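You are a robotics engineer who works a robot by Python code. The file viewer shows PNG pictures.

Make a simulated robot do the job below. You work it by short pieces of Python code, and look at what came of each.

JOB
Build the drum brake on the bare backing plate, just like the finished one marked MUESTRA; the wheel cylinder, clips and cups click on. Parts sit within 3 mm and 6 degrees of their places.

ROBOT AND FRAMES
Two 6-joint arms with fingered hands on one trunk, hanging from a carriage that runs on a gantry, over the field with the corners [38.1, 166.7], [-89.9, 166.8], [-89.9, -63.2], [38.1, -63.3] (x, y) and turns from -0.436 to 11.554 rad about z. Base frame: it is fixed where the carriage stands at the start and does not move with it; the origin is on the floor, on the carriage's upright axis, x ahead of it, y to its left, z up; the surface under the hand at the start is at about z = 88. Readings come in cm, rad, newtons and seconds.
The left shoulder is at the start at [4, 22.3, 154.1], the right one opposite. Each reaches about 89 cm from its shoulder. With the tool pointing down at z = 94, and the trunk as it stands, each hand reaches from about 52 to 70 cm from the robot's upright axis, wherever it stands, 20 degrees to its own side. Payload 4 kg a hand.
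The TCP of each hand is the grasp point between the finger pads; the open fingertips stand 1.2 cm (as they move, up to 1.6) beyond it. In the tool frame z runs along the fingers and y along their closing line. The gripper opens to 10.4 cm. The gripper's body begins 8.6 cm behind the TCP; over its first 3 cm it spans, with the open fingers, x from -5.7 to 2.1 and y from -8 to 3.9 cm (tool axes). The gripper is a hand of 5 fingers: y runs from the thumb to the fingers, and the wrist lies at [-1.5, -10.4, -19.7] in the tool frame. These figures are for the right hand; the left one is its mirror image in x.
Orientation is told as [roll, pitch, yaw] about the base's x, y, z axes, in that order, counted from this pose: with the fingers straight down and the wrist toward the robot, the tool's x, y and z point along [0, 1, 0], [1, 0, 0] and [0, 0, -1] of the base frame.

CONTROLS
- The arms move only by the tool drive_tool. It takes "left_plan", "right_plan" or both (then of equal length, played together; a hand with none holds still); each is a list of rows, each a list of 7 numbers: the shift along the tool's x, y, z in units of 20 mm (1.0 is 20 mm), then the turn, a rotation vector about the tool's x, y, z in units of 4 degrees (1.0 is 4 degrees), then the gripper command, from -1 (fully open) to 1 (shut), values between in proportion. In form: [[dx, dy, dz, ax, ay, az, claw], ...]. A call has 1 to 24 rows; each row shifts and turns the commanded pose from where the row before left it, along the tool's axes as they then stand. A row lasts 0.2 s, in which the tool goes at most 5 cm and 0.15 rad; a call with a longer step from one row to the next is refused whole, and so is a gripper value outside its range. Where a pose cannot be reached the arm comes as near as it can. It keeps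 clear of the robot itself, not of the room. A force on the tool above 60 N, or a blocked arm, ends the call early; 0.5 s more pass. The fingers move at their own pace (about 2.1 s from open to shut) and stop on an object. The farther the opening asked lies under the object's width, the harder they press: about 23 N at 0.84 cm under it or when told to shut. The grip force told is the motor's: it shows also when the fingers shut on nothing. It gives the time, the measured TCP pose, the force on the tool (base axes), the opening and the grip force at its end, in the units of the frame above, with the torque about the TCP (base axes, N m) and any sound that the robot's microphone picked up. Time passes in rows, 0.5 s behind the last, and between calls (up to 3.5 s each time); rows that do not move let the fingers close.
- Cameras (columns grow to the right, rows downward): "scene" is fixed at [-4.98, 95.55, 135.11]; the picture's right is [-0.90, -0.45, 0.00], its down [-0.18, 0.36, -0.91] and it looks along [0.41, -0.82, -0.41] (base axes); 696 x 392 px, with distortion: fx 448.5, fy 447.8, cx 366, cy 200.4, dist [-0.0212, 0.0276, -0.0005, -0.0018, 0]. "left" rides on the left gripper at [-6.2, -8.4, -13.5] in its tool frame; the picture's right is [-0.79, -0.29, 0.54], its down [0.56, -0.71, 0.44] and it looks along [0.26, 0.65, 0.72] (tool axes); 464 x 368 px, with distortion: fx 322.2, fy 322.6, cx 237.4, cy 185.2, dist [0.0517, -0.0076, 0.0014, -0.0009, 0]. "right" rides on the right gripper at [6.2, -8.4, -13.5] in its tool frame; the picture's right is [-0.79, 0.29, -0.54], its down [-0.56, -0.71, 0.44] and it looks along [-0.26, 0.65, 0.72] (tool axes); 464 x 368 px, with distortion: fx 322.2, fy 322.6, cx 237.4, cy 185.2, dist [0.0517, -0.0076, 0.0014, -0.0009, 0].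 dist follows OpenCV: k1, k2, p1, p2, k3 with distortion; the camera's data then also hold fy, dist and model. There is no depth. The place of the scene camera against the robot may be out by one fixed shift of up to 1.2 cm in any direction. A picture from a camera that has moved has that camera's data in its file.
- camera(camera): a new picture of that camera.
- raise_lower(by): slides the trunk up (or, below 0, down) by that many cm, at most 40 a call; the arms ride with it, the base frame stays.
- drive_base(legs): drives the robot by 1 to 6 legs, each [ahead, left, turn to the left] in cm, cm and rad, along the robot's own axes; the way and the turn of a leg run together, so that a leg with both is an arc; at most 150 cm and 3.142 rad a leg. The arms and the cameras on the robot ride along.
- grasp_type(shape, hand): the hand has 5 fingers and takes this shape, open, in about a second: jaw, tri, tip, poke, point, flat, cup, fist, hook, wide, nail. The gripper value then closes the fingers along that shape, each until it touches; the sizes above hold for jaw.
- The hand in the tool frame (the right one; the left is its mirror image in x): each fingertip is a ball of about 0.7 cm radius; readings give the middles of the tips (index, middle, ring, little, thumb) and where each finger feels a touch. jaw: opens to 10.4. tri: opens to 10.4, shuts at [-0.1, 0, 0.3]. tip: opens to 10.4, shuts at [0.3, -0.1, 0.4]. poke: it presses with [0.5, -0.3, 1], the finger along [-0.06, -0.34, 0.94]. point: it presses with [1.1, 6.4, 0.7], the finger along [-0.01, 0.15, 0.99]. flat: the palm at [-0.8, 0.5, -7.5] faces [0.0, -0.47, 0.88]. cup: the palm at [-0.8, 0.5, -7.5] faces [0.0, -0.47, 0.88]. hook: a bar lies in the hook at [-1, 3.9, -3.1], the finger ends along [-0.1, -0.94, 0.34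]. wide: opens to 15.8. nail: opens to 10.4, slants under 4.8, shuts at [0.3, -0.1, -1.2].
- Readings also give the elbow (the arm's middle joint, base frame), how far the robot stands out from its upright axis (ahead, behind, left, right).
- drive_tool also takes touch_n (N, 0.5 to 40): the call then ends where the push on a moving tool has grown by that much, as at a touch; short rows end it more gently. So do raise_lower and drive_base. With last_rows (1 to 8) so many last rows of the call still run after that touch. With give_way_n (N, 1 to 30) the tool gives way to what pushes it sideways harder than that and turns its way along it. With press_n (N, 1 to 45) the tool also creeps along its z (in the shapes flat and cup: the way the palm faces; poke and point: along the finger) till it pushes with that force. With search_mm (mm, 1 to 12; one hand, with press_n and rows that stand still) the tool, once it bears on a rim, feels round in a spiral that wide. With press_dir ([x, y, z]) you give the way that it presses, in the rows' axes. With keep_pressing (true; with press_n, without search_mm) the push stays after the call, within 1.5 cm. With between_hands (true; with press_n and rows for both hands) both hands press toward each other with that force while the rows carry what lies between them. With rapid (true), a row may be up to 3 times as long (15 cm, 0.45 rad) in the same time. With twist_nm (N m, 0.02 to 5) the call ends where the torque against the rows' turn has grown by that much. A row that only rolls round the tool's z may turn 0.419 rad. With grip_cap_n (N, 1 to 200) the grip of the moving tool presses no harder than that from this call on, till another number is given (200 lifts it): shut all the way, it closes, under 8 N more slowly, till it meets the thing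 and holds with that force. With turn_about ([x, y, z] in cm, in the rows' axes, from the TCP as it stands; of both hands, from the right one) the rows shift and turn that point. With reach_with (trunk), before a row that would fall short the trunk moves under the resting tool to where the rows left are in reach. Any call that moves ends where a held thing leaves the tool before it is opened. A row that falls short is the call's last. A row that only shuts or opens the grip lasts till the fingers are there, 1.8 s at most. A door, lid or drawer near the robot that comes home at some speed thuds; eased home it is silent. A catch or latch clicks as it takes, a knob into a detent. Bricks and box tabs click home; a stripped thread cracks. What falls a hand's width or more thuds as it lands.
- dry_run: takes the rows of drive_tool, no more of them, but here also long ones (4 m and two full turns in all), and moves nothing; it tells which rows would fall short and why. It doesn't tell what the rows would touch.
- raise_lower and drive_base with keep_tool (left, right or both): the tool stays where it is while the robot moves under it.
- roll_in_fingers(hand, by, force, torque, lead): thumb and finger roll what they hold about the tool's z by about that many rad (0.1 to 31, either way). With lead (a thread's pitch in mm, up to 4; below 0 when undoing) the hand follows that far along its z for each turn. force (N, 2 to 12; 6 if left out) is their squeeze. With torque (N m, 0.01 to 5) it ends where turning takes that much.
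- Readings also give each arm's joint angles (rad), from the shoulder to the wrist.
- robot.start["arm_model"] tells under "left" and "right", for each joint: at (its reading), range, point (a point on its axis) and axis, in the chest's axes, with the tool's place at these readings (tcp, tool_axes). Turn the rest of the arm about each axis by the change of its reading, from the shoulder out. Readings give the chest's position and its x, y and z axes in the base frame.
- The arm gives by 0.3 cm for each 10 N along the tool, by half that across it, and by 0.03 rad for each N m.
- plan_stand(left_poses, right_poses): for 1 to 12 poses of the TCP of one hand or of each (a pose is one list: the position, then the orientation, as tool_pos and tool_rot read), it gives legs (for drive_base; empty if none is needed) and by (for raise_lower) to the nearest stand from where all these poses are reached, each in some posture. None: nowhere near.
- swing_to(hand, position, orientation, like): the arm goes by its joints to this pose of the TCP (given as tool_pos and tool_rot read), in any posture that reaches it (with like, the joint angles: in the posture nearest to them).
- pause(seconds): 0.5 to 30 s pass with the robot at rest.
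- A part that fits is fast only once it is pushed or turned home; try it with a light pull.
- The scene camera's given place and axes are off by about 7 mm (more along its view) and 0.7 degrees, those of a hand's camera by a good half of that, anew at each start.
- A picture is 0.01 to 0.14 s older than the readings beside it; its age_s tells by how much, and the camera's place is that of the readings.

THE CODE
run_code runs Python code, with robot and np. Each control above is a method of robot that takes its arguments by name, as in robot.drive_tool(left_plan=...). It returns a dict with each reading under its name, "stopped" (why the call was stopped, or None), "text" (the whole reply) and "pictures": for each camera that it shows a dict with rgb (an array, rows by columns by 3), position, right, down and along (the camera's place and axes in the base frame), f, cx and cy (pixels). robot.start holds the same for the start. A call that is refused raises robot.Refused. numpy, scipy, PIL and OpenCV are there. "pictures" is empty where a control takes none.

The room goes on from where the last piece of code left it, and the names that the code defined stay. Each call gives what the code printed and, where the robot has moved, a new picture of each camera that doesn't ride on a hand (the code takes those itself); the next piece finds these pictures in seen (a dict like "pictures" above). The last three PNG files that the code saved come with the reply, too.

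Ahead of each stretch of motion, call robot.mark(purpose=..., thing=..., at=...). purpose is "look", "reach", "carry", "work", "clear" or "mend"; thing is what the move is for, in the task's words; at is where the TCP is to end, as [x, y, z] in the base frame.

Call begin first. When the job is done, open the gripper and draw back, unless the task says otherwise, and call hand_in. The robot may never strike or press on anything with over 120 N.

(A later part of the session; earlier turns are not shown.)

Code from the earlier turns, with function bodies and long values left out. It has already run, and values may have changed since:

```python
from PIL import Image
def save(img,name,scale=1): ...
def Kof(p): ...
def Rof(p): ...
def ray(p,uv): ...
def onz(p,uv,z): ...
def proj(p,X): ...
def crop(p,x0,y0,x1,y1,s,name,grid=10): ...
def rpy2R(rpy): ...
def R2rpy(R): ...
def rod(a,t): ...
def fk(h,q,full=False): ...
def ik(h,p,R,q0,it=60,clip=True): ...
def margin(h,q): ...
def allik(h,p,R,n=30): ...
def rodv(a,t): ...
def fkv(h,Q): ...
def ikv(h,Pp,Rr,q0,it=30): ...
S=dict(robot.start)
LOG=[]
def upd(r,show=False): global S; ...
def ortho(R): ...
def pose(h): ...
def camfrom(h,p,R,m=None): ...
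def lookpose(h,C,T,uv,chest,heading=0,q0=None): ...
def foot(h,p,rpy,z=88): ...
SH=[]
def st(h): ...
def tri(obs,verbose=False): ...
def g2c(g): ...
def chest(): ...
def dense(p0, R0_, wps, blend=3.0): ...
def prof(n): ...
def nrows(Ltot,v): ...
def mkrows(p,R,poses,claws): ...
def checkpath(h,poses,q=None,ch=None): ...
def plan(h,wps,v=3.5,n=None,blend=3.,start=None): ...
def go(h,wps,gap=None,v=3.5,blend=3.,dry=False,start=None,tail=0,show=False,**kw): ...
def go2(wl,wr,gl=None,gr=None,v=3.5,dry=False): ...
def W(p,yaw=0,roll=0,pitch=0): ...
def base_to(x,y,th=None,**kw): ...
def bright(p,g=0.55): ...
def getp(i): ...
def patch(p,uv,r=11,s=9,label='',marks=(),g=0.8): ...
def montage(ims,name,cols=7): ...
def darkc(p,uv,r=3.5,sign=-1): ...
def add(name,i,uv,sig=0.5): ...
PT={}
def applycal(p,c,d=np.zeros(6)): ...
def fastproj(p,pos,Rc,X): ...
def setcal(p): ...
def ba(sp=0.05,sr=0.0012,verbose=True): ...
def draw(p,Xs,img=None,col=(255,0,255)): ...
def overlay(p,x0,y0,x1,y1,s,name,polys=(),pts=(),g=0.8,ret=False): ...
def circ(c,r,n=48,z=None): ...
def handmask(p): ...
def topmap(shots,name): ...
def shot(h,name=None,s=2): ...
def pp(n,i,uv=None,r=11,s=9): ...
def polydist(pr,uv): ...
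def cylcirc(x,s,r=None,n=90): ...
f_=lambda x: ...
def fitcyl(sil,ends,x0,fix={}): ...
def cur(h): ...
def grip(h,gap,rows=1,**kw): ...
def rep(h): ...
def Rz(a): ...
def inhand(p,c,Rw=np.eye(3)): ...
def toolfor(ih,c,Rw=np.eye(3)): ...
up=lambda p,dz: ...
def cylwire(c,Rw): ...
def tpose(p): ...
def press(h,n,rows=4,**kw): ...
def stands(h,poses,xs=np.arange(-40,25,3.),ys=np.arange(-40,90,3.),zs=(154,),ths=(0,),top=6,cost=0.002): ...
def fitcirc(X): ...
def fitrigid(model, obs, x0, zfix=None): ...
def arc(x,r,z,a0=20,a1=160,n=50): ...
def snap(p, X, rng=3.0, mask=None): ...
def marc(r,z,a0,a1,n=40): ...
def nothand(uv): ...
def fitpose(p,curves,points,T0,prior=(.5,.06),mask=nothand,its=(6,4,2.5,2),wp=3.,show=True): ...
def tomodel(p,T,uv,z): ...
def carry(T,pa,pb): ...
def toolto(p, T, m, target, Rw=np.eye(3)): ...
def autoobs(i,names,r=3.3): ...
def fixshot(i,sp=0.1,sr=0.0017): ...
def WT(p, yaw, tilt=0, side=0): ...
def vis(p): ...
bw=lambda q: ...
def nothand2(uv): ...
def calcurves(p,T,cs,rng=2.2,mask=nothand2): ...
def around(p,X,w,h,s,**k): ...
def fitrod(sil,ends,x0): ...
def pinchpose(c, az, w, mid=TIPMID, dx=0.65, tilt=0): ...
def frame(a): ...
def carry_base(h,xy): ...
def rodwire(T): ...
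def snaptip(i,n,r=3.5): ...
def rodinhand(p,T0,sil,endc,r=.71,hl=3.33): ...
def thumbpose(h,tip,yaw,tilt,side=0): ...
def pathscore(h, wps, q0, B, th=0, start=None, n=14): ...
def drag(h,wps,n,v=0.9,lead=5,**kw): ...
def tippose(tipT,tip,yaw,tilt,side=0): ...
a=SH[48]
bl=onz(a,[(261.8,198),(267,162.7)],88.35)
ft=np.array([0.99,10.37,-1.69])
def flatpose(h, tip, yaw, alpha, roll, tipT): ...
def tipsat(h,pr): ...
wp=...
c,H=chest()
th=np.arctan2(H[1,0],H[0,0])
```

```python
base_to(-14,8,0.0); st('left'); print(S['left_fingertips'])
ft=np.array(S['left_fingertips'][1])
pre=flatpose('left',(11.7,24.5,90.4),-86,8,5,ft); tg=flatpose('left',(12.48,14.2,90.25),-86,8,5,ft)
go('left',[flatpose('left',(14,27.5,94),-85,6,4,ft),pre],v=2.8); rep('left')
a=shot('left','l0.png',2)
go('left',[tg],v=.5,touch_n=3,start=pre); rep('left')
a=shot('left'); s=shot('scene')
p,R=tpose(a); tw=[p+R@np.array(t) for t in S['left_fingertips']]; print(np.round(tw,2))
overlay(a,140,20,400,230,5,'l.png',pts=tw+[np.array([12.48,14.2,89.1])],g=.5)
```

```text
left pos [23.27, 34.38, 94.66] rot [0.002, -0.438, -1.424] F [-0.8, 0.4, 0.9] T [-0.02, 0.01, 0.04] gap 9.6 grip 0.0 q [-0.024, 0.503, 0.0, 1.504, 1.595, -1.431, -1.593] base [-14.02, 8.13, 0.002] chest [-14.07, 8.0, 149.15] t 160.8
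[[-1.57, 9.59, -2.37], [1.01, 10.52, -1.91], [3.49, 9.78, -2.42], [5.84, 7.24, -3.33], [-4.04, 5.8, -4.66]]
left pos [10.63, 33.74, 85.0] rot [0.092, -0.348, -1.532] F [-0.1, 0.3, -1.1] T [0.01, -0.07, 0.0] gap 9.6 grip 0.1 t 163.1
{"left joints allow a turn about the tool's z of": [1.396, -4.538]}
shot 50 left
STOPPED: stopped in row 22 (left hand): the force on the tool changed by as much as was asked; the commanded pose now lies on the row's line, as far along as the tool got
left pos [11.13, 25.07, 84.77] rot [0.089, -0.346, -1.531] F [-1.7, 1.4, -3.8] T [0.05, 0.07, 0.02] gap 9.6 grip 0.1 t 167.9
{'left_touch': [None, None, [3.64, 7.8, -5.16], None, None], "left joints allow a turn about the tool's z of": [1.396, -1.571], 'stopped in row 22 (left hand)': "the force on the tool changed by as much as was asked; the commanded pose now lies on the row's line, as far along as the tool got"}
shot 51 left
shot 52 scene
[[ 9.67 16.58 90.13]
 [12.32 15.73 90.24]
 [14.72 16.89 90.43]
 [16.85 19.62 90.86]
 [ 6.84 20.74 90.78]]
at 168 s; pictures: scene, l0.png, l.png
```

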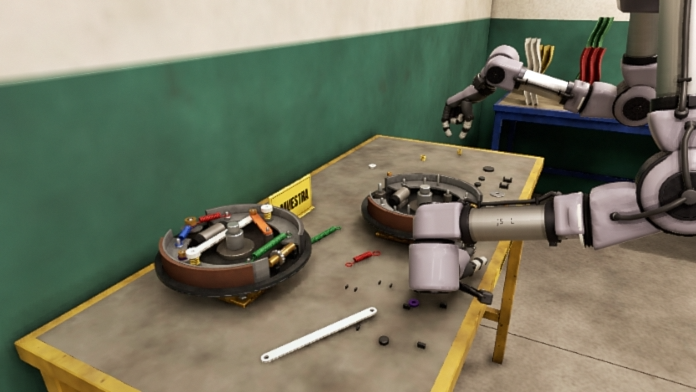

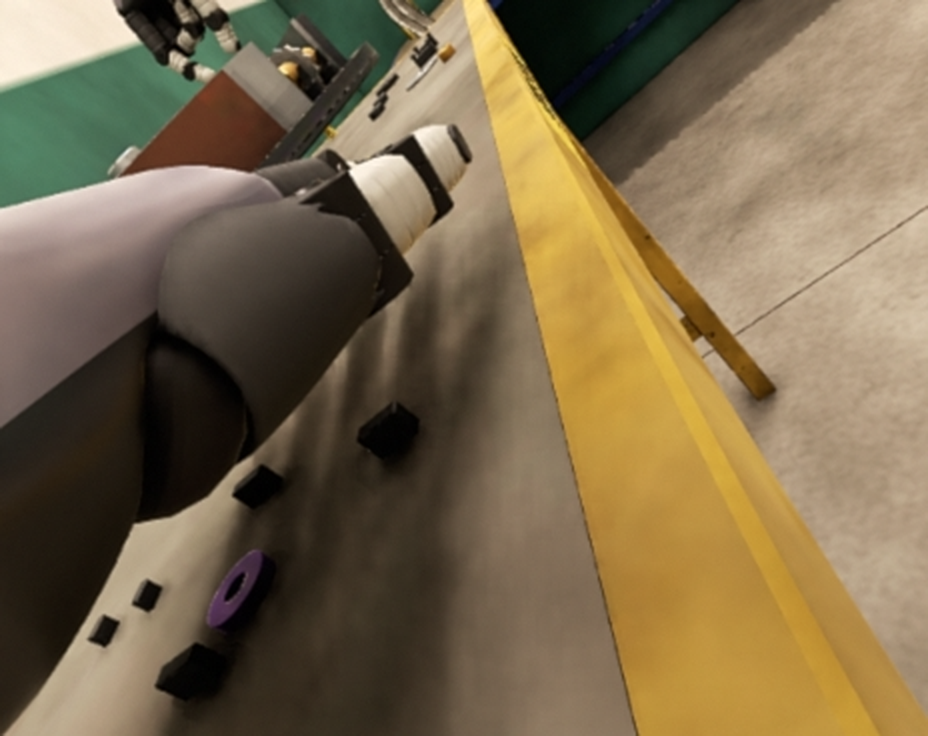

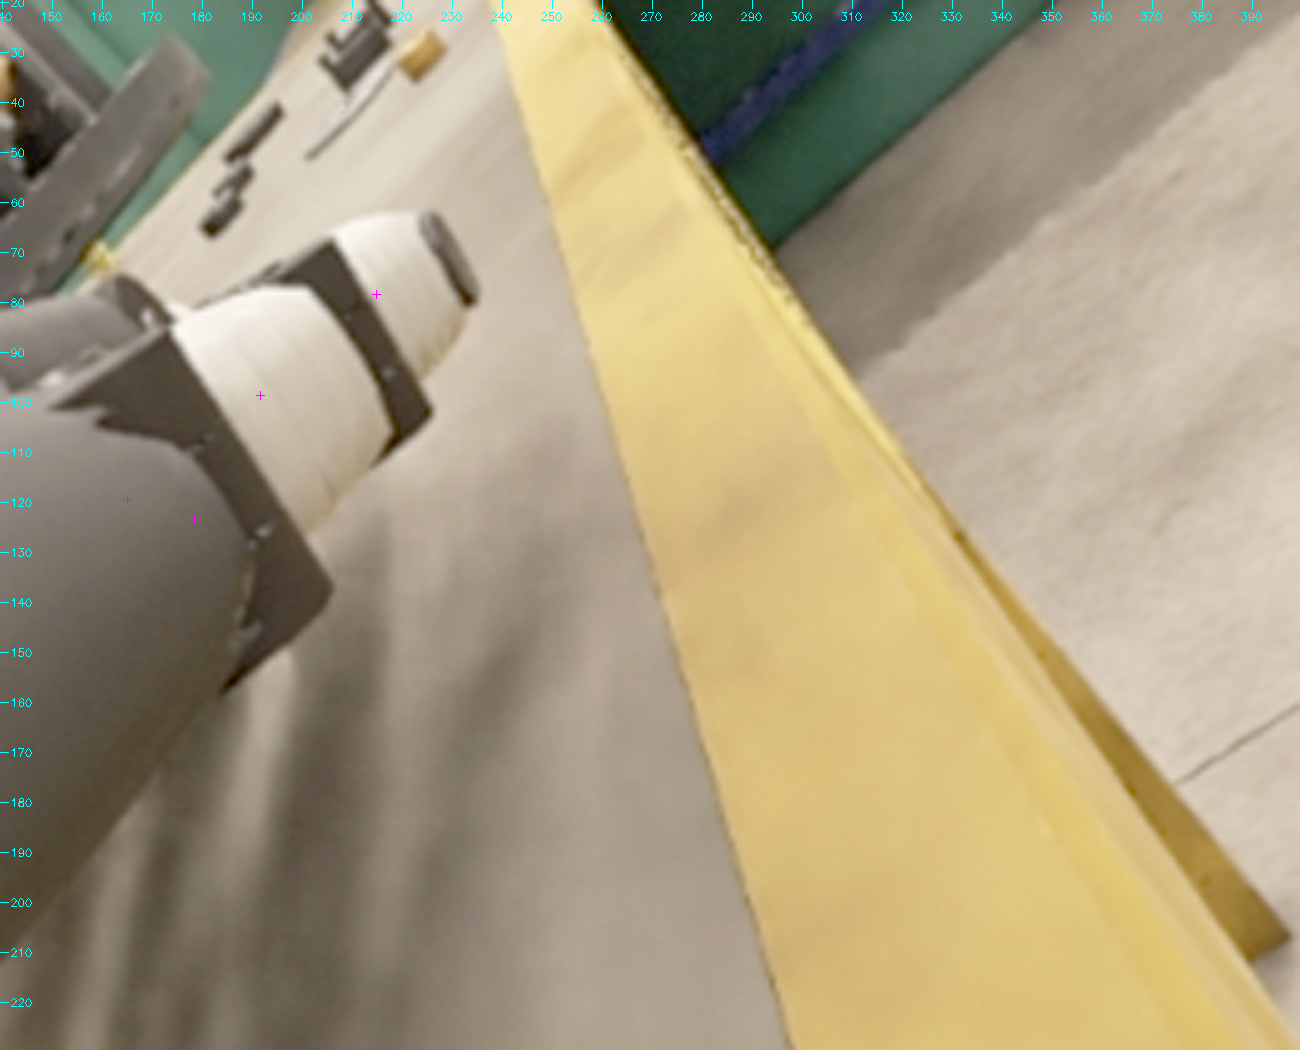

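```python
p,R=pose('left'); print(p+R@[3.64,7.8,-5.16], S['left_fingertips'])
w1=flatpose('left',(12.35,15.9,90.15),-86,2,4,ft); tg=flatpose('left',(12.5,14.1,90.15),-86,2,4,ft)
go('left',[w1,tg],v=.5,touch_n=3,blend=.5); rep('left')
tg2=flatpose('left',(12.5,14.1,89.4),-86,2,4,ft)
go('left',[tg2],v=.15,touch_n=2.5,start=tg); rep('left')
a=shot('left'); p,R=tpose(a); tw=[p+R@np.array(t) for t in S['left_fingertips']]; print(np.round(tw,2))
if S.get('left_touch'): print([(p+R@np.array(t)).round(2) for t in LOG[-2].get('left_touch',[]) if t])
save(bright(a,.6),'l.png',2)
```

```text
[14.51267711 19.71534187 92.5546215 ] [[-1.57, 9.59, -2.37], [1.01, 10.52, -1.91], [3.5, 9.59, -2.23], [5.84, 7.24, -3.33], [-4.04, 5.8, -4.66]]
STOPPED: stopped in row 12 (left hand): the force on the tool changed by as much as was asked; the commanded pose now lies on the row's line, as far along as the tool got
left pos [11.42, 23.16, 83.84] rot [0.082, -0.452, -1.54] F [-0.7, 0.4, -1.3] T [-0.02, 0.04, 0.04] gap 9.6 grip 0.1 t 170.8
{'left_touch': [None, None, [3.46, 7.09, -6.01], None, None], "left joints allow a turn about the tool's z of": [1.396, -1.745], 'stopped in row 12 (left hand)': "the force on the tool changed by as much as was asked; the commanded pose now lies on the row's line, as far along as the tool got"}
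left pos [11.37, 23.26, 83.31] rot [0.085, -0.455, -1.539] F [-0.2, -0.3, 0.7] T [-0.08, -0.03, 0.02] gap 9.6 grip 0.0 t 172.6
{'left_touch': [None, [1.01, 10.37, -1.53], None, None, None], "left joints allow a turn about the tool's z of": [1.222, -1.745]}
shot 53 left
[[ 9.82 15.57 89.53]
 [12.44 14.56 89.92]
 [14.84 15.83 89.96]
 [17.04 18.48 89.99]
 [ 7.04 19.8  89.72]]
[array([12.49, 14.67, 89.31])]
at 173 s; pictures: scene, l.png
```

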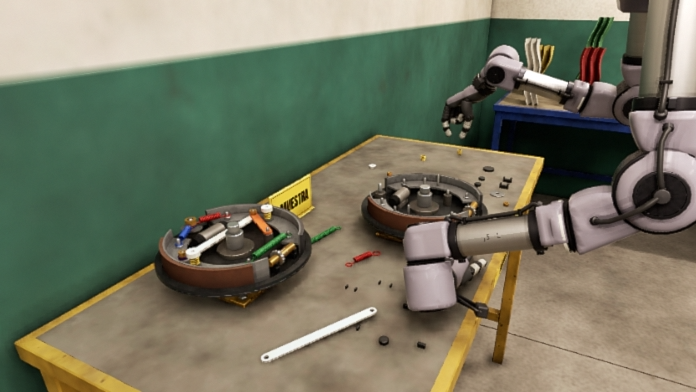

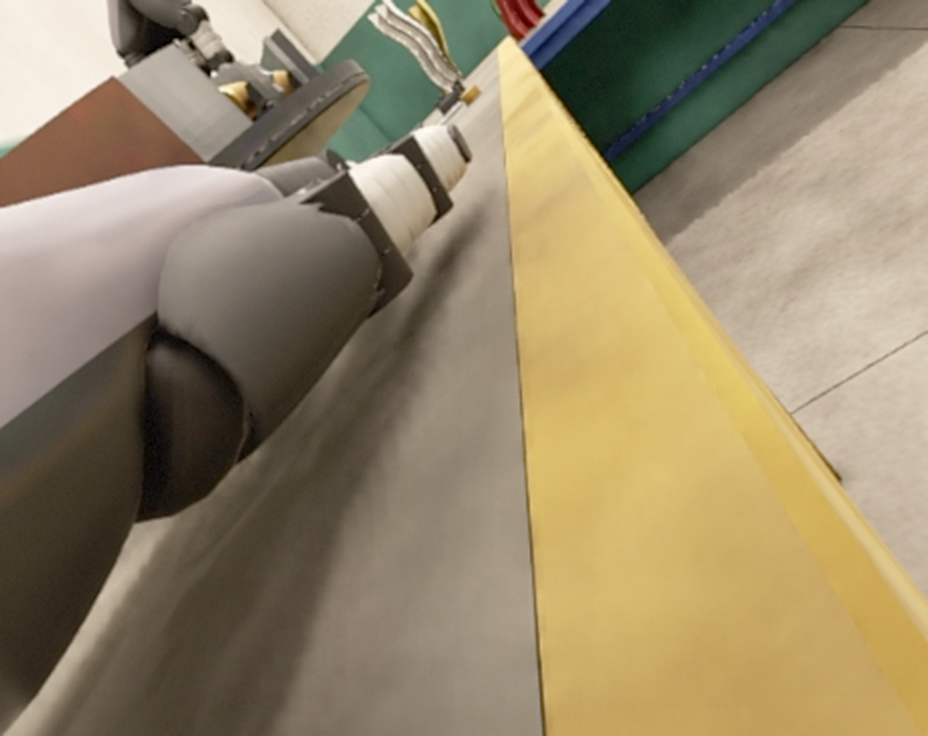

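```python
p,R=pose('left'); ud2=np.array([np.cos(np.radians(97)),np.sin(np.radians(97)),0])
robot.mark(purpose='work',thing='blue spring, drawn out from under the plate',at=(p+9*ud2).tolist())
drag('left',[(p+9*ud2,R)],2.5,lead=3,v=.8)
a=shot('left'); p,R=tpose(a); tw=[p+R@np.array(t) for t in S['left_fingertips']]; print(np.round(tw,2))
print([(p+R@np.array(t)).round(2) for t in LOG[-2].get('left_touch',[]) if t])
save(bright(a,.6),'l.png',2)
```

```text
left pos [10.32, 32.09, 83.3] rot [0.085, -0.46, -1.54] F [0.6, -1.1, 3.5] T [-0.21, -0.01, 0.03] gap 9.6 grip 0.1 t 176.4
{'left_touch': [None, [0.94, 10.4, -1.46], None, None, None], "left joints allow a turn about the tool's z of": [1.222, -4.538]}
shot 54 left
[[ 8.85 24.4  89.46]
 [11.49 23.45 89.66]
 [13.87 24.67 89.91]
 [16.13 27.47 89.87]
 [ 6.07 28.64 89.64]]
[array([11.46, 23.45, 89.2 ])]
at 176 s; pictures: scene, l.png
```

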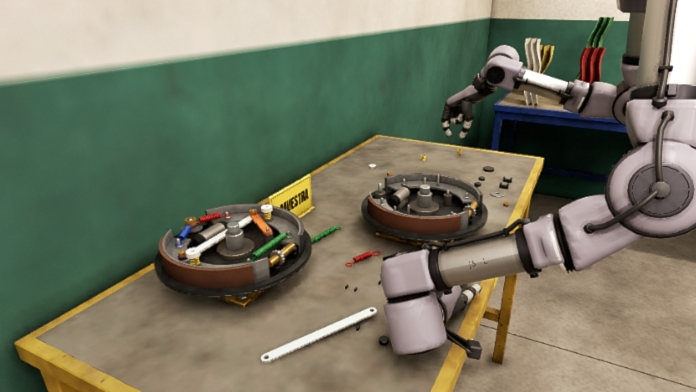

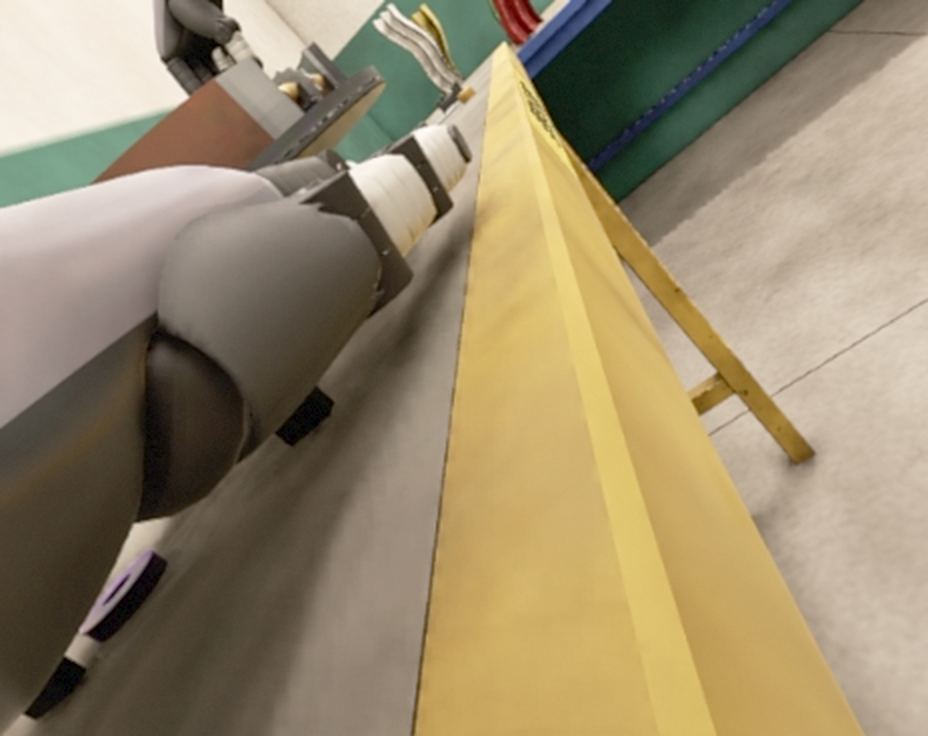

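```python
LP=np.array([25.0,15.15,0])
tgL=flatpose('left',LP+[0,0,89.97],-90,0,0,ft)
robot.mark(purpose='reach',thing='lever under the backing plate',at=tgL[0].tolist())
p,R=pose('left')
w0=flatpose('left',(24.6,25.0,90.6),-90,6,1,ft)
go('left',[(up(p,1.5),R),flatpose('left',(17,25.6,91.5),-88,6,2,ft),w0],v=2.2,blend=1.2); rep('left')
a=shot('left'); s=shot('scene')
go('left',[flatpose('left',(24.9,20.3,90.2),-90,2.5,0,ft),flatpose('left',(24.95,17.8,89.97),-90,0,0,ft),tgL],v=.5,touch_n=4,blend=1); rep('left')
a=shot('left'); p,R=tpose(a); tw=[p+R@np.array(t) for t in S['left_fingertips']]; print(np.round(tw,2))
print([(p+R@np.array(t)).round(2) for t in LOG[-2].get('left_touch',[]) if t])
save(bright(a,.6),'l.png',2)
```

```text
left pos [23.62, 34.07, 84.79] rot [0.016, -0.377, -1.57] F [0.1, -0.2, 0.1] T [-0.02, -0.02, 0.0] gap 9.6 grip 0.0 t 178.9
{"left joints allow a turn about the tool's z of": [1.047, -4.712]}
shot 55 left
shot 56 scene
left pos [23.96, 23.51, 83.25] rot [-0.003, -0.486, -1.574] F [-0.4, 0.2, 0.4] T [0.02, 0.0, -0.03] gap 9.6 grip 0.1 t 184.0
{"left joints allow a turn about the tool's z of": [0.349, -2.094]}
shot 57 left
[[22.48 16.1  89.74]
 [25.06 14.96 89.77]
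 [27.53 16.   89.79]
 [29.98 18.62 89.49]
 [20.04 20.54 90.01]]
[]
at 184 s; pictures: scene, l.png
```

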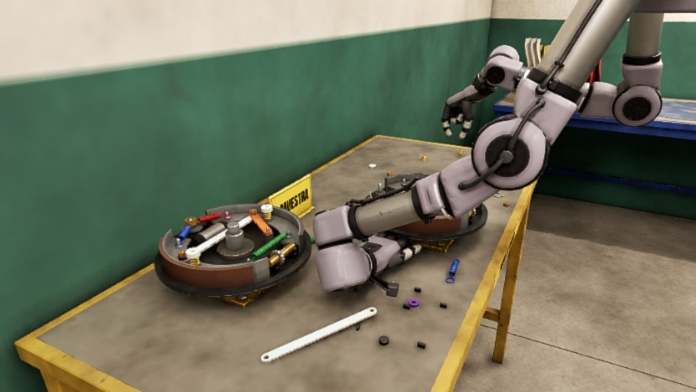

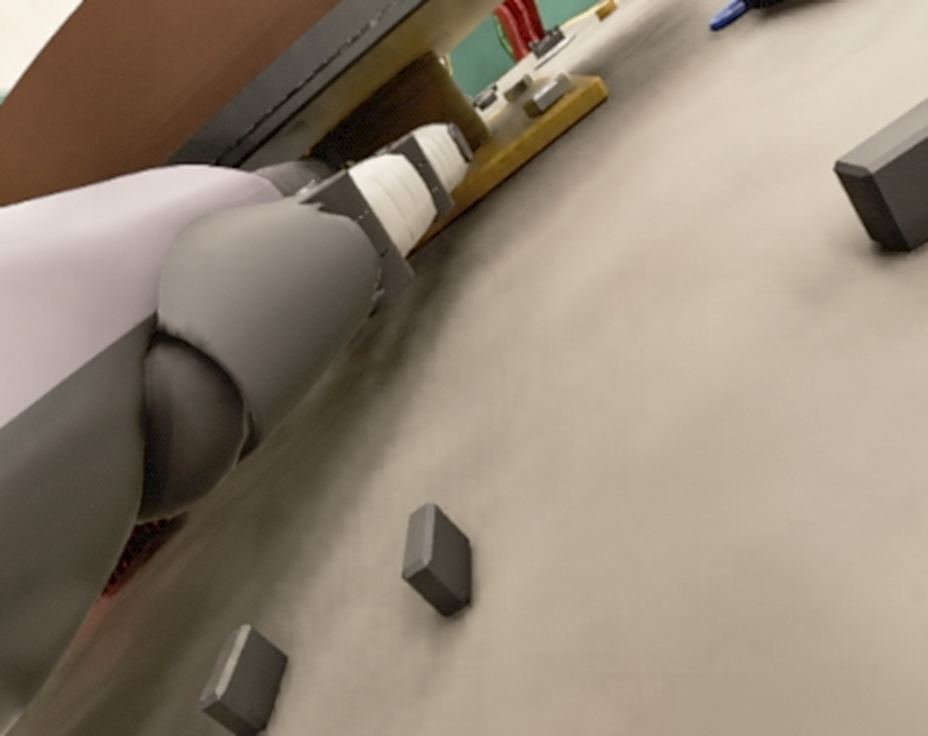

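```python
def touches(h,p,R,r=None):
    r=r or [l for l in LOG[-3:] if h+'_touch' in l][-1:] 
    r=r[0] if isinstance(r,list) and r else r
    return [None if not t else (p+R@np.array(t)).round(2).tolist() for t in r[h+'_touch']] if r else None
p,R=pose('left')
go('left',[(up(p,-.55)+[0,.1,0],R)],v=.15,touch_n=2.5); rep('left')
a=shot('left'); p,R=tpose(a); print(np.round([p+R@np.array(t) for t in S['left_fingertips']],2)); print(touches('left',p,R))
```

```text
left pos [23.97, 23.5, 82.7] rot [-0.002, -0.496, -1.574] F [-0.1, -0.6, 1.7] T [-0.12, -0.03, 0.0] gap 9.6 grip 0.1 t 185.7
{'left_touch': [None, [0.95, 10.48, -1.67], None, None, None], "left joints allow a turn about the tool's z of": [0.175, -2.094]}
shot 58 left
[[22.48 16.3  89.64]
 [24.98 15.14 89.77]
 [27.51 16.17 89.57]
 [29.96 18.79 89.25]
 [20.01 20.7  89.72]]
[None, [24.98, 15.14, 89.31], None, None, None]
at 186 s; pictures: scene
```

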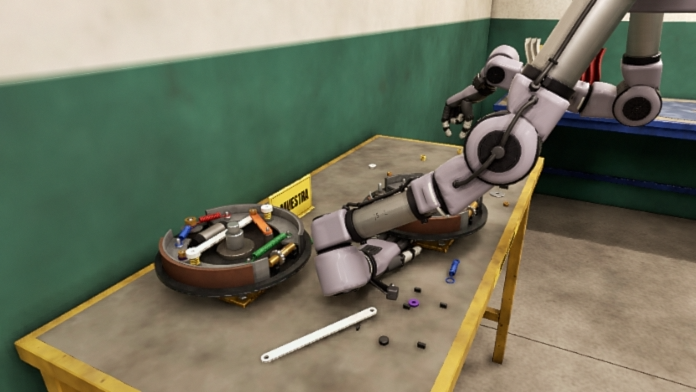

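```python
robot.mark(purpose='work',thing='lever, drawn out from under the plate',at=[18.3,38,83])
p,R=pose('left'); t0=p+R@ft; print(t0)
u1=np.array([np.cos(np.radians(116)),np.sin(np.radians(116)),0])
drag('left',[flatpose('left',t0+1.6*u1,-90,0.5,0.5,ft),flatpose('left',t0+4.5*u1-[0,0,.4],-90,3,2,ft)],2.5,lead=2,v=.26)
a=shot('left'); p,R=tpose(a); print(np.round([p+R@np.array(t) for t in S['left_fingertips']],2)); print(touches('left',p,R))
save(bright(a,.6),'l.png',2); s=shot('scene'); overlay(s,360,215,460,285,10,'a.png',g=.55)
```

```text
[24.9570806  15.1525536  89.38463989]
left pos [22.07, 28.06, 82.6] rot [0.04, -0.435, -1.596] F [-0.9, 0.4, 0.1] T [0.0, -0.01, 0.03] gap 9.6 grip 0.1 t 190.6
{"left joints allow a turn about the tool's z of": [1.047, -2.618]}
shot 59 left
[[20.33 20.36 88.88]
 [22.79 19.17 88.89]
 [25.36 20.22 89.  ]
 [27.84 22.77 88.8 ]
 [17.87 24.76 89.13]]
None
shot 60 scene
at 191 s; pictures: scene, l.png, a.png
```

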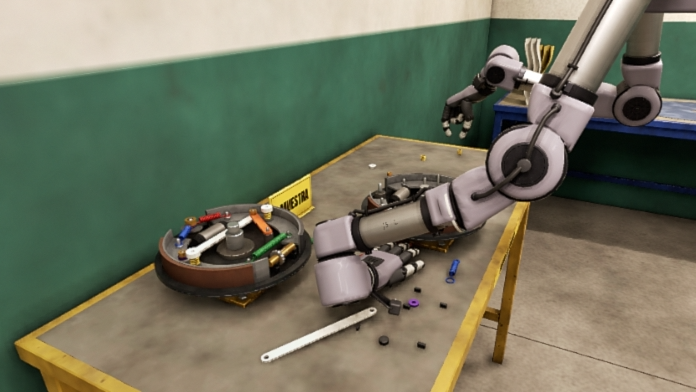

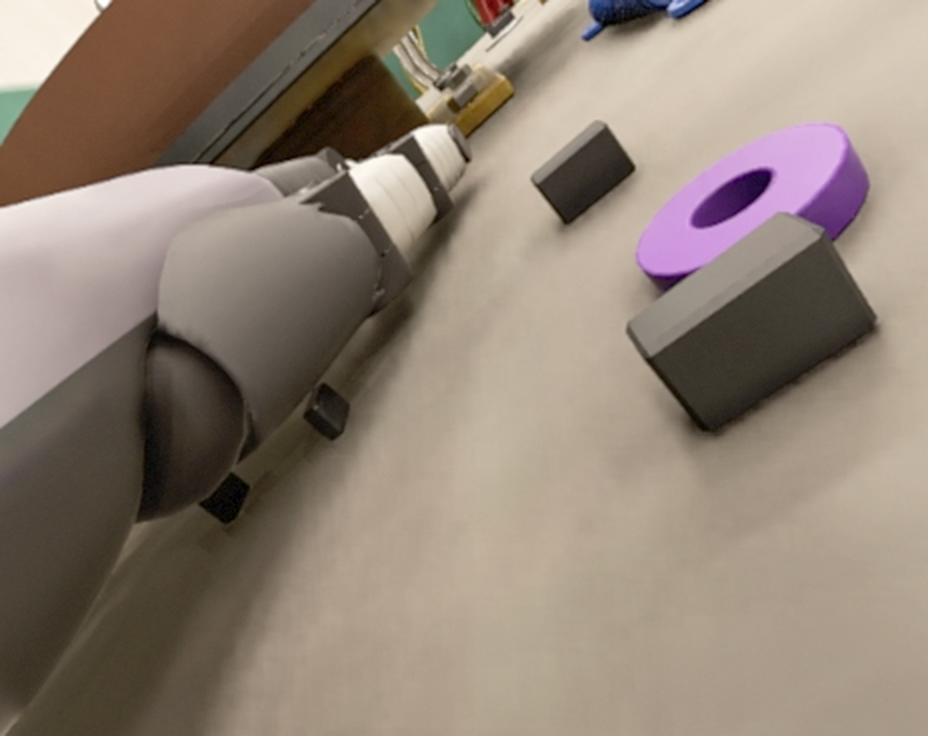

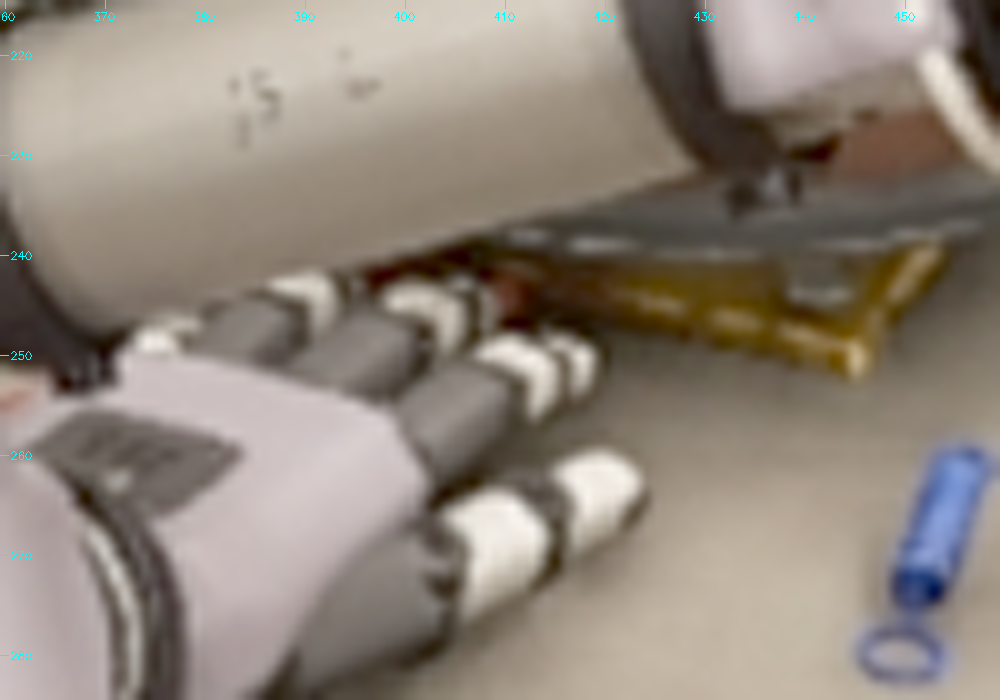

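```python
s=SH[60]
for z in (88.4,88.8,89.1): print(z,onz(s,[(411,243.5),(409,243),(398,241.5)],z).round(2).tolist())
print(LOG[-3]['text'][-900:] if 0 else '')
p,R=tpose(SH[59])
overlay(s,380,228,440,262,20,'a.png',g=.45,pts=[p+R@np.array(t) for t in S['left_fingertips']],polys=[np.array([[15.1,16.6,88.7],[31,16.6,88.7]])])
```

```text
88.4 [[22.53, 16.97, 88.4], [22.99, 16.96, 88.4], [25.35, 17.4, 88.4]]
88.8 [[22.29, 17.64, 88.8], [22.75, 17.62, 88.8], [25.09, 18.07, 88.8]]
89.1 [[22.12, 18.14, 89.1], [22.57, 18.12, 89.1], [24.89, 18.56, 89.1]]
at 191 s; pictures: a.png
```

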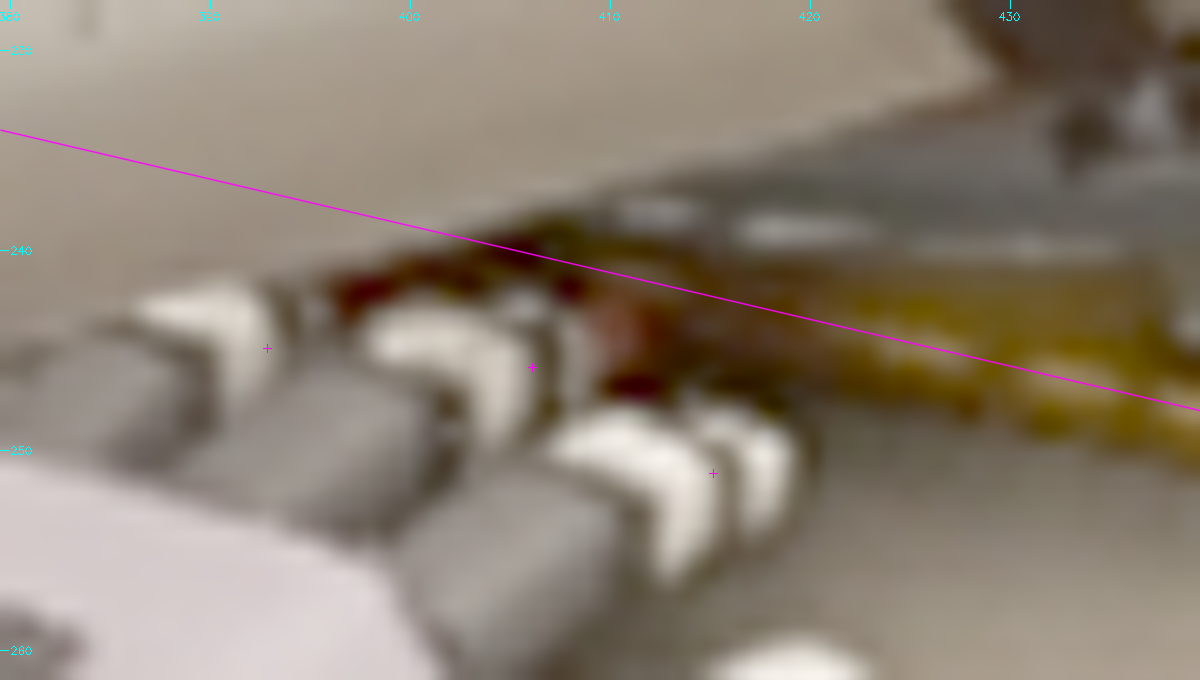

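```python
import inspect
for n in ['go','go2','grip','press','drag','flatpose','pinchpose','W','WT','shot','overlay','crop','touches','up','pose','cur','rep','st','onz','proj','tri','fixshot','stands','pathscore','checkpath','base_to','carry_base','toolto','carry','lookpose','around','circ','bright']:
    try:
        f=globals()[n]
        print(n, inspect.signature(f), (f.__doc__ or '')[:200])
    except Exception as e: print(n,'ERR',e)
print(sorted(PT.keys()))
rep('left');rep('right')
```

```text
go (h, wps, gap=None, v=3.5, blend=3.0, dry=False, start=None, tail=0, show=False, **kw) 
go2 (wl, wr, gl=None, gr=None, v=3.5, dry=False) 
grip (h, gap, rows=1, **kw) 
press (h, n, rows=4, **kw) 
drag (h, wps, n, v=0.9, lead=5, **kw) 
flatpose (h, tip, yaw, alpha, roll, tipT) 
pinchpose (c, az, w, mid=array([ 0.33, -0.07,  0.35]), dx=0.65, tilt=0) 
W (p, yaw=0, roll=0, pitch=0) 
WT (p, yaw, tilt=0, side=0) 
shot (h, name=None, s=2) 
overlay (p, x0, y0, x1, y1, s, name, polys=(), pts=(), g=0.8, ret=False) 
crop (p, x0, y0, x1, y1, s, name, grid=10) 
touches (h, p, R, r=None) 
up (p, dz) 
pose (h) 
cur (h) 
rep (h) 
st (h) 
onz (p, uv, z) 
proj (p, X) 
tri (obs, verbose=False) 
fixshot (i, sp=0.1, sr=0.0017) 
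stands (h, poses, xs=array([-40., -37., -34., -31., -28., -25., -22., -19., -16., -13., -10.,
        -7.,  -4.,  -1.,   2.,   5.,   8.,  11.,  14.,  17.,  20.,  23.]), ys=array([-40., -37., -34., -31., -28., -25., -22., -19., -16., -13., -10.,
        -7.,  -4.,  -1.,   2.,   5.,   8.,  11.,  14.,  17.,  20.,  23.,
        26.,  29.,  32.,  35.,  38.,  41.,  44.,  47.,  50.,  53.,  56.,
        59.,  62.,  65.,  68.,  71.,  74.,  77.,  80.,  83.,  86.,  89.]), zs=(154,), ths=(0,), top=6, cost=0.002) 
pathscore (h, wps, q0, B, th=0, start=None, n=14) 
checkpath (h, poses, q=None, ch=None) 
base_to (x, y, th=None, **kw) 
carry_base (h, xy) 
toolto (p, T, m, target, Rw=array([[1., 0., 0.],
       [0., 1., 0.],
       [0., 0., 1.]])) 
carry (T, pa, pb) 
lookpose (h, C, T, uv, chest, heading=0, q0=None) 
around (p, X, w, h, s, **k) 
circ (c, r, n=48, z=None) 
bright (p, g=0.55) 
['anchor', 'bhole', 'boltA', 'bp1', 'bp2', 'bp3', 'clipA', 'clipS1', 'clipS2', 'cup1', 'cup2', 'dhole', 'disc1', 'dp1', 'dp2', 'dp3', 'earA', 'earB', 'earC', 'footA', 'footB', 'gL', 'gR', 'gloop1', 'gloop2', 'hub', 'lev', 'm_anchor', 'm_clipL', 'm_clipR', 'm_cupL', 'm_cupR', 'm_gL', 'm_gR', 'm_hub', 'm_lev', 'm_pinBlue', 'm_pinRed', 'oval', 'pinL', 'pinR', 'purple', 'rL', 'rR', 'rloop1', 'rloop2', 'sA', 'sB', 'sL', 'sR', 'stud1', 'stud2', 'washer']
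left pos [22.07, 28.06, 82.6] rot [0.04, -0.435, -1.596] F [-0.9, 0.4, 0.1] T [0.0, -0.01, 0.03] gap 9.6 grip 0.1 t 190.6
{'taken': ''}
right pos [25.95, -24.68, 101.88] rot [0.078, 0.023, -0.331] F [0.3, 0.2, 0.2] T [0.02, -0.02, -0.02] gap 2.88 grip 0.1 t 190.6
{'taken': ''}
at 191 s; pictures: none, as the robot has not moved
```

```python
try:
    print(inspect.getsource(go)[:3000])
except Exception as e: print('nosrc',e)
for k in sorted(PT): print(k,np.round(PT[k],2))
print(S.keys())
i=shot('left','l.png',2); print(i if not isinstance(i,dict) else len(SH)-1)
i=shot('scene','s.png',2); print(len(SH)-1)
i=shot('right','r.png',2); print(len(SH)-1)
```

```text
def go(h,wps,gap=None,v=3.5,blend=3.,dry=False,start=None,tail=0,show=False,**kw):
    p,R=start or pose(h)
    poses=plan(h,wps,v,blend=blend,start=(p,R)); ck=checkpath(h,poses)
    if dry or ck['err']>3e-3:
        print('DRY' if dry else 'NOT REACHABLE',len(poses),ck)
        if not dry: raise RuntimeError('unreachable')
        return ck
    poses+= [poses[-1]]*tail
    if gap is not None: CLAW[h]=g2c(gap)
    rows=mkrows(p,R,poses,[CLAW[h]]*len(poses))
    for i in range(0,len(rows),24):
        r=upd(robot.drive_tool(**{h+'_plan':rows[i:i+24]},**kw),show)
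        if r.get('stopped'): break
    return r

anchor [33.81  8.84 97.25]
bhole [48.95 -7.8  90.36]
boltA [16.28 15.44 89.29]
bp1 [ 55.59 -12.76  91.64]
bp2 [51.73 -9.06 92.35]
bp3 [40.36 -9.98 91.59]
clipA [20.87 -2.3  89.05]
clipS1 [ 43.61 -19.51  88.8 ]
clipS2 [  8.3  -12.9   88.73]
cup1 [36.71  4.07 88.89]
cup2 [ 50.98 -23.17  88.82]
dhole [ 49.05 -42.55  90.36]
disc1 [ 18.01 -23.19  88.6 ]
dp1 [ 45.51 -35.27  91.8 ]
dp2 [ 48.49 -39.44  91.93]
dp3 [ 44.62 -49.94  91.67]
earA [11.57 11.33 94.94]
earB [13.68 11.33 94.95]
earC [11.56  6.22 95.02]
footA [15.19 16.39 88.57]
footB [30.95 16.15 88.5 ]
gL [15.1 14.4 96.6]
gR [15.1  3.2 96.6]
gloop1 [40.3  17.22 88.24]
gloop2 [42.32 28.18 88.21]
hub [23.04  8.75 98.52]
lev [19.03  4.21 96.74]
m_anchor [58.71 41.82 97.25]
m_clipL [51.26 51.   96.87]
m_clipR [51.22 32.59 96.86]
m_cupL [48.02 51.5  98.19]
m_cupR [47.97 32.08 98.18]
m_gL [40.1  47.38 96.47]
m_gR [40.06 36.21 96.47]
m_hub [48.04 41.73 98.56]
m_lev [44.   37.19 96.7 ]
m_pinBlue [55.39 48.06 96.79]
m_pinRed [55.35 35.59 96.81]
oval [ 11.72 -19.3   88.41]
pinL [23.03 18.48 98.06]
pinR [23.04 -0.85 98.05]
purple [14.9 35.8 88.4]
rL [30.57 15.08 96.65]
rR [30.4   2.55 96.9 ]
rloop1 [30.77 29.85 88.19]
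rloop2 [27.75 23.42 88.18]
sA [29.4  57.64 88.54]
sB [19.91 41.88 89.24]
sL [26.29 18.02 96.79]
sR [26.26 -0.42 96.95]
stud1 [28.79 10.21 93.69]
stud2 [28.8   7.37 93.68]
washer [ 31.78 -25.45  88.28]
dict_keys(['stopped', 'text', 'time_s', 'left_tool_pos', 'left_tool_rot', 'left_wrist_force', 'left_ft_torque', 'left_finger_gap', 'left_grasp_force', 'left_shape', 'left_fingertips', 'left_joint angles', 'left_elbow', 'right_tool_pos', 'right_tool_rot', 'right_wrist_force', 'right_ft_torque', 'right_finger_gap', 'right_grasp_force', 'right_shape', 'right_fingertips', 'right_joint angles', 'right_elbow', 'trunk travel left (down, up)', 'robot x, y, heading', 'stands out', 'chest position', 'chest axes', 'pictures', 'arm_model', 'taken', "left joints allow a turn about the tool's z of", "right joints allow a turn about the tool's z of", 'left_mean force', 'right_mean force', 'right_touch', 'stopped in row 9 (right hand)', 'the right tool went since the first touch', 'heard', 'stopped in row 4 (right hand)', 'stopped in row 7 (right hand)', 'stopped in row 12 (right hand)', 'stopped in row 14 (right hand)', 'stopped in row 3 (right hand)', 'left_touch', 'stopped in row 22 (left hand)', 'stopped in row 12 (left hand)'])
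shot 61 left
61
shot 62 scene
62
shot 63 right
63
at 191 s; pictures: l.png, s.png, r.png
```

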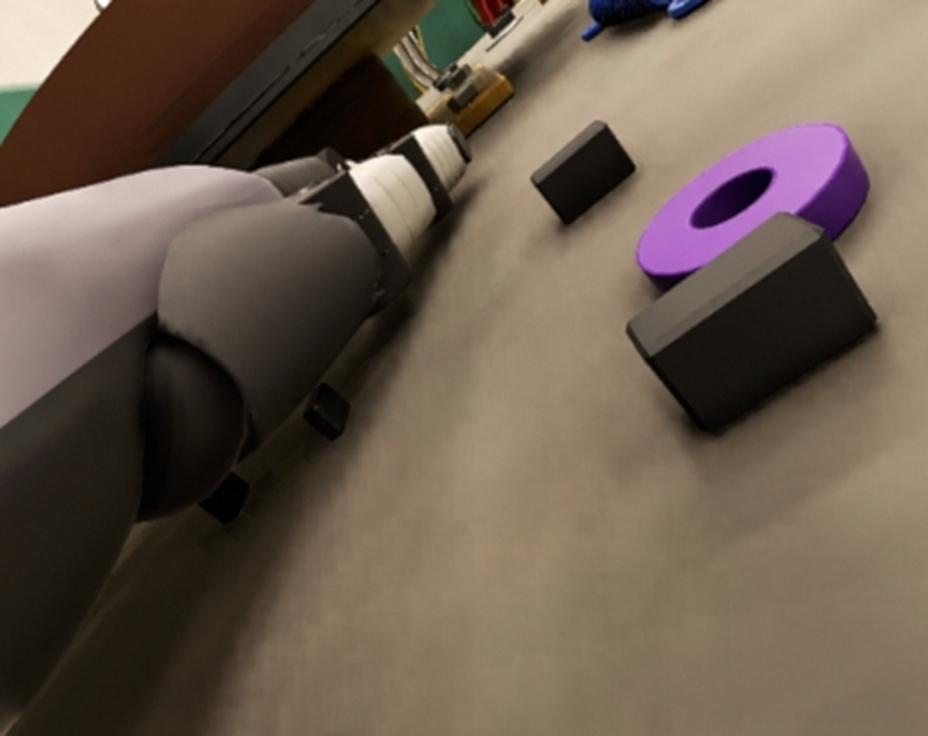

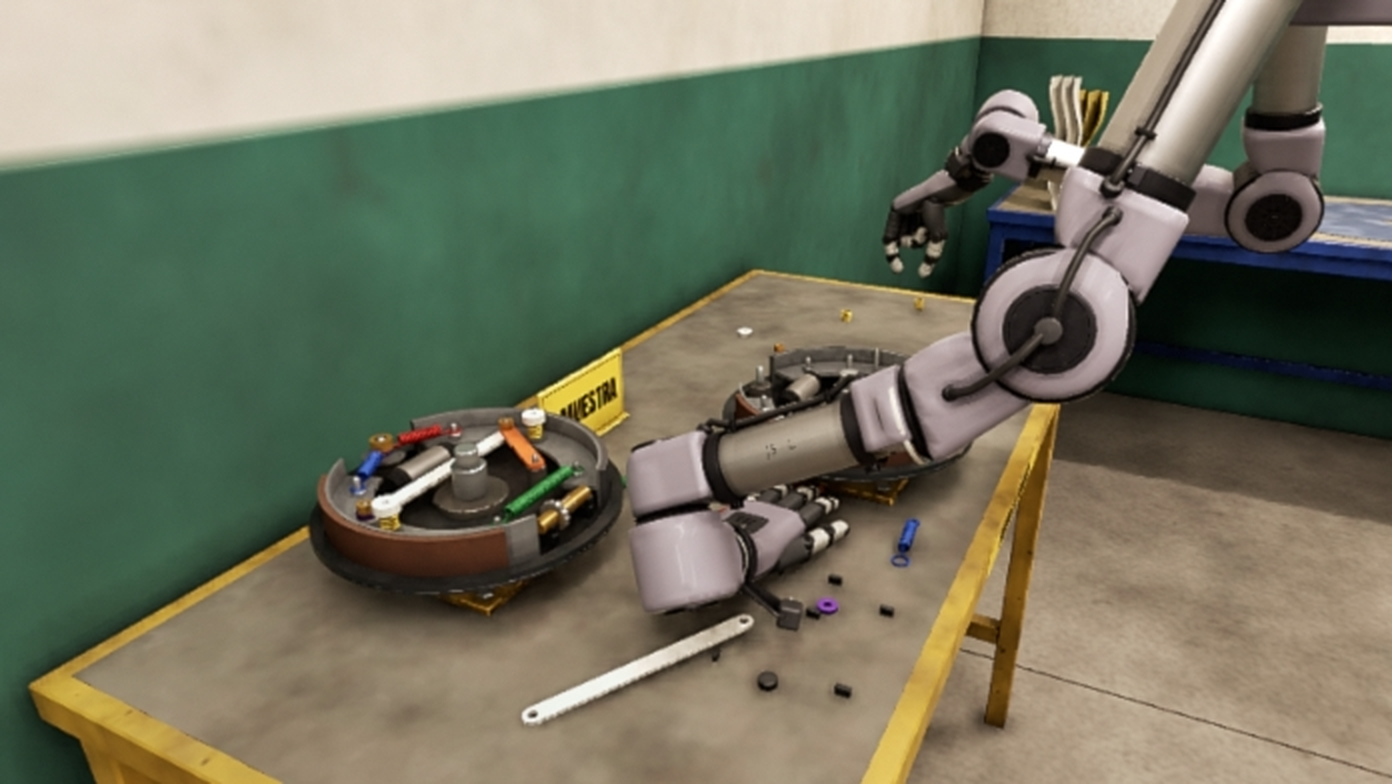

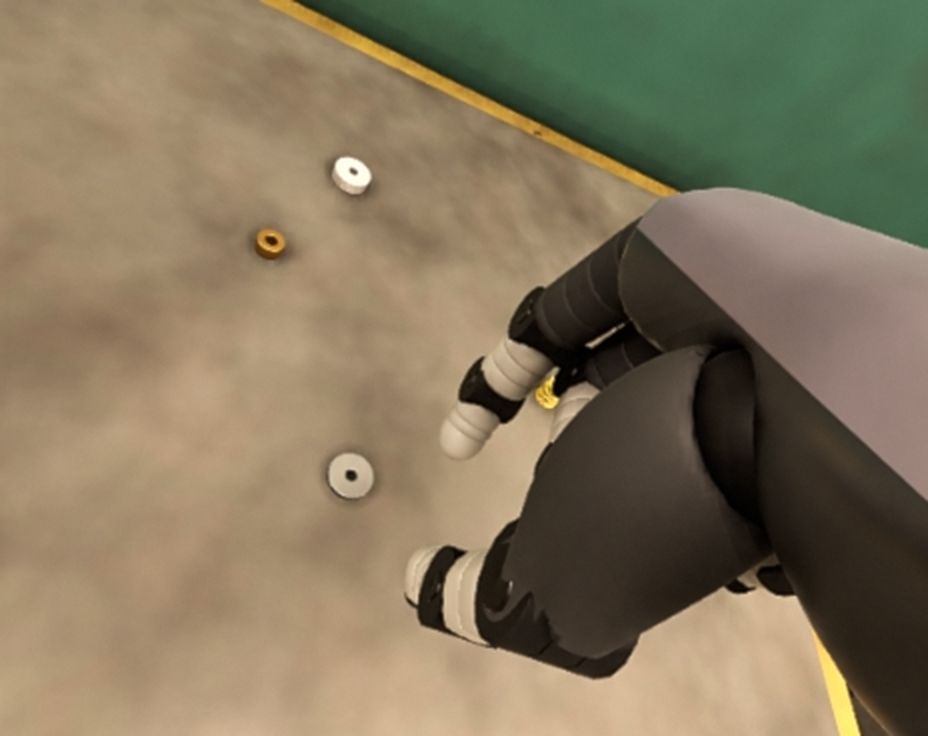

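```python
for i in range(52,64): print(i,SH[i]['h'],np.round(SH[i]['position'],1))
print(S['left_fingertips'])
p,R=pose('left'); print([(p+R@np.array(t)).round(2).tolist() for t in S['left_fingertips']])
foot=np.array([[15.1,.6,88.7],[31,.6,88.7],[31,16.6,88.7],[15.1,16.6,88.7],[15.1,.6,88.7]])
overlay(SH[62],360,220,480,300,9,'a.png',polys=[foot],g=0.55)
overlay(SH[61],130,0,300,110,6,'b.png',polys=[foot],g=0.55)
```

```text
52 scene [ -5.7  96.1 135.8]
53 left [ 3.8 36.2 90.9]
54 left [ 2.9 45.  90.8]
55 left [17.3 46.8 93.9]
56 scene [ -5.7  96.1 135.8]
57 left [18.1 37.1 90.9]
58 left [18.1 37.3 90.4]
59 left [15.9 41.3 90.7]
60 scene [ -5.7  96.1 135.8]
61 left [15.9 41.3 90.7]
62 scene [ -5.7  96.1 135.8]
63 right [ 19.7 -17.  116.3]
[[-1.55, 9.62, -2.5], [0.92, 10.64, -1.93], [3.48, 9.68, -2.39], [5.93, 7.22, -3.22], [-4.04, 5.8, -4.66]]
[[20.23, 20.41, 88.86], [22.69, 19.22, 88.87], [25.26, 20.26, 88.97], [27.74, 22.82, 88.78], [17.76, 24.8, 89.12]]
at 191 s; pictures: a.png, b.png
```

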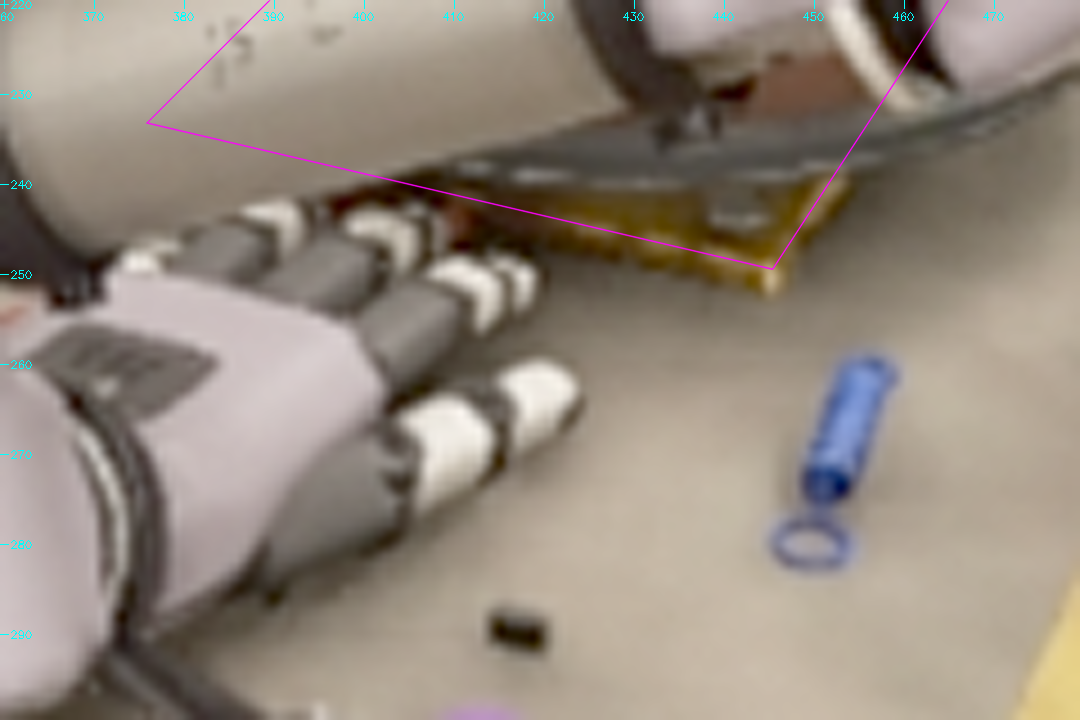

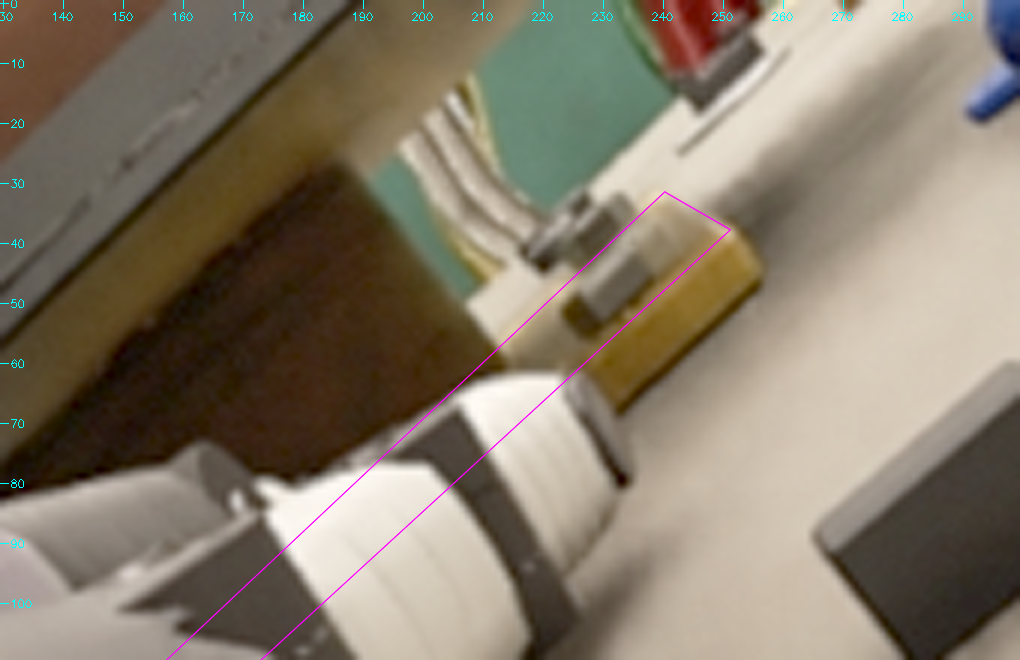

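```python
ims=[]
for i in (55,57,58):
    ims.append(around(SH[i],[25,16,88.7],200,130,5,polys=[foot],g=0.5))
Image.fromarray(np.vstack(ims[:2])).save('a.png')
Image.fromarray(ims[2]).save('b.png')
ims=[overlay(SH[i],350,220,470,290,8,'',polys=[foot],g=0.5,ret=True) for i in (52,56)]
Image.fromarray(np.vstack(ims)).save('c.png')
```

```text
at 191 s; pictures: a.png, b.png, c.png
```

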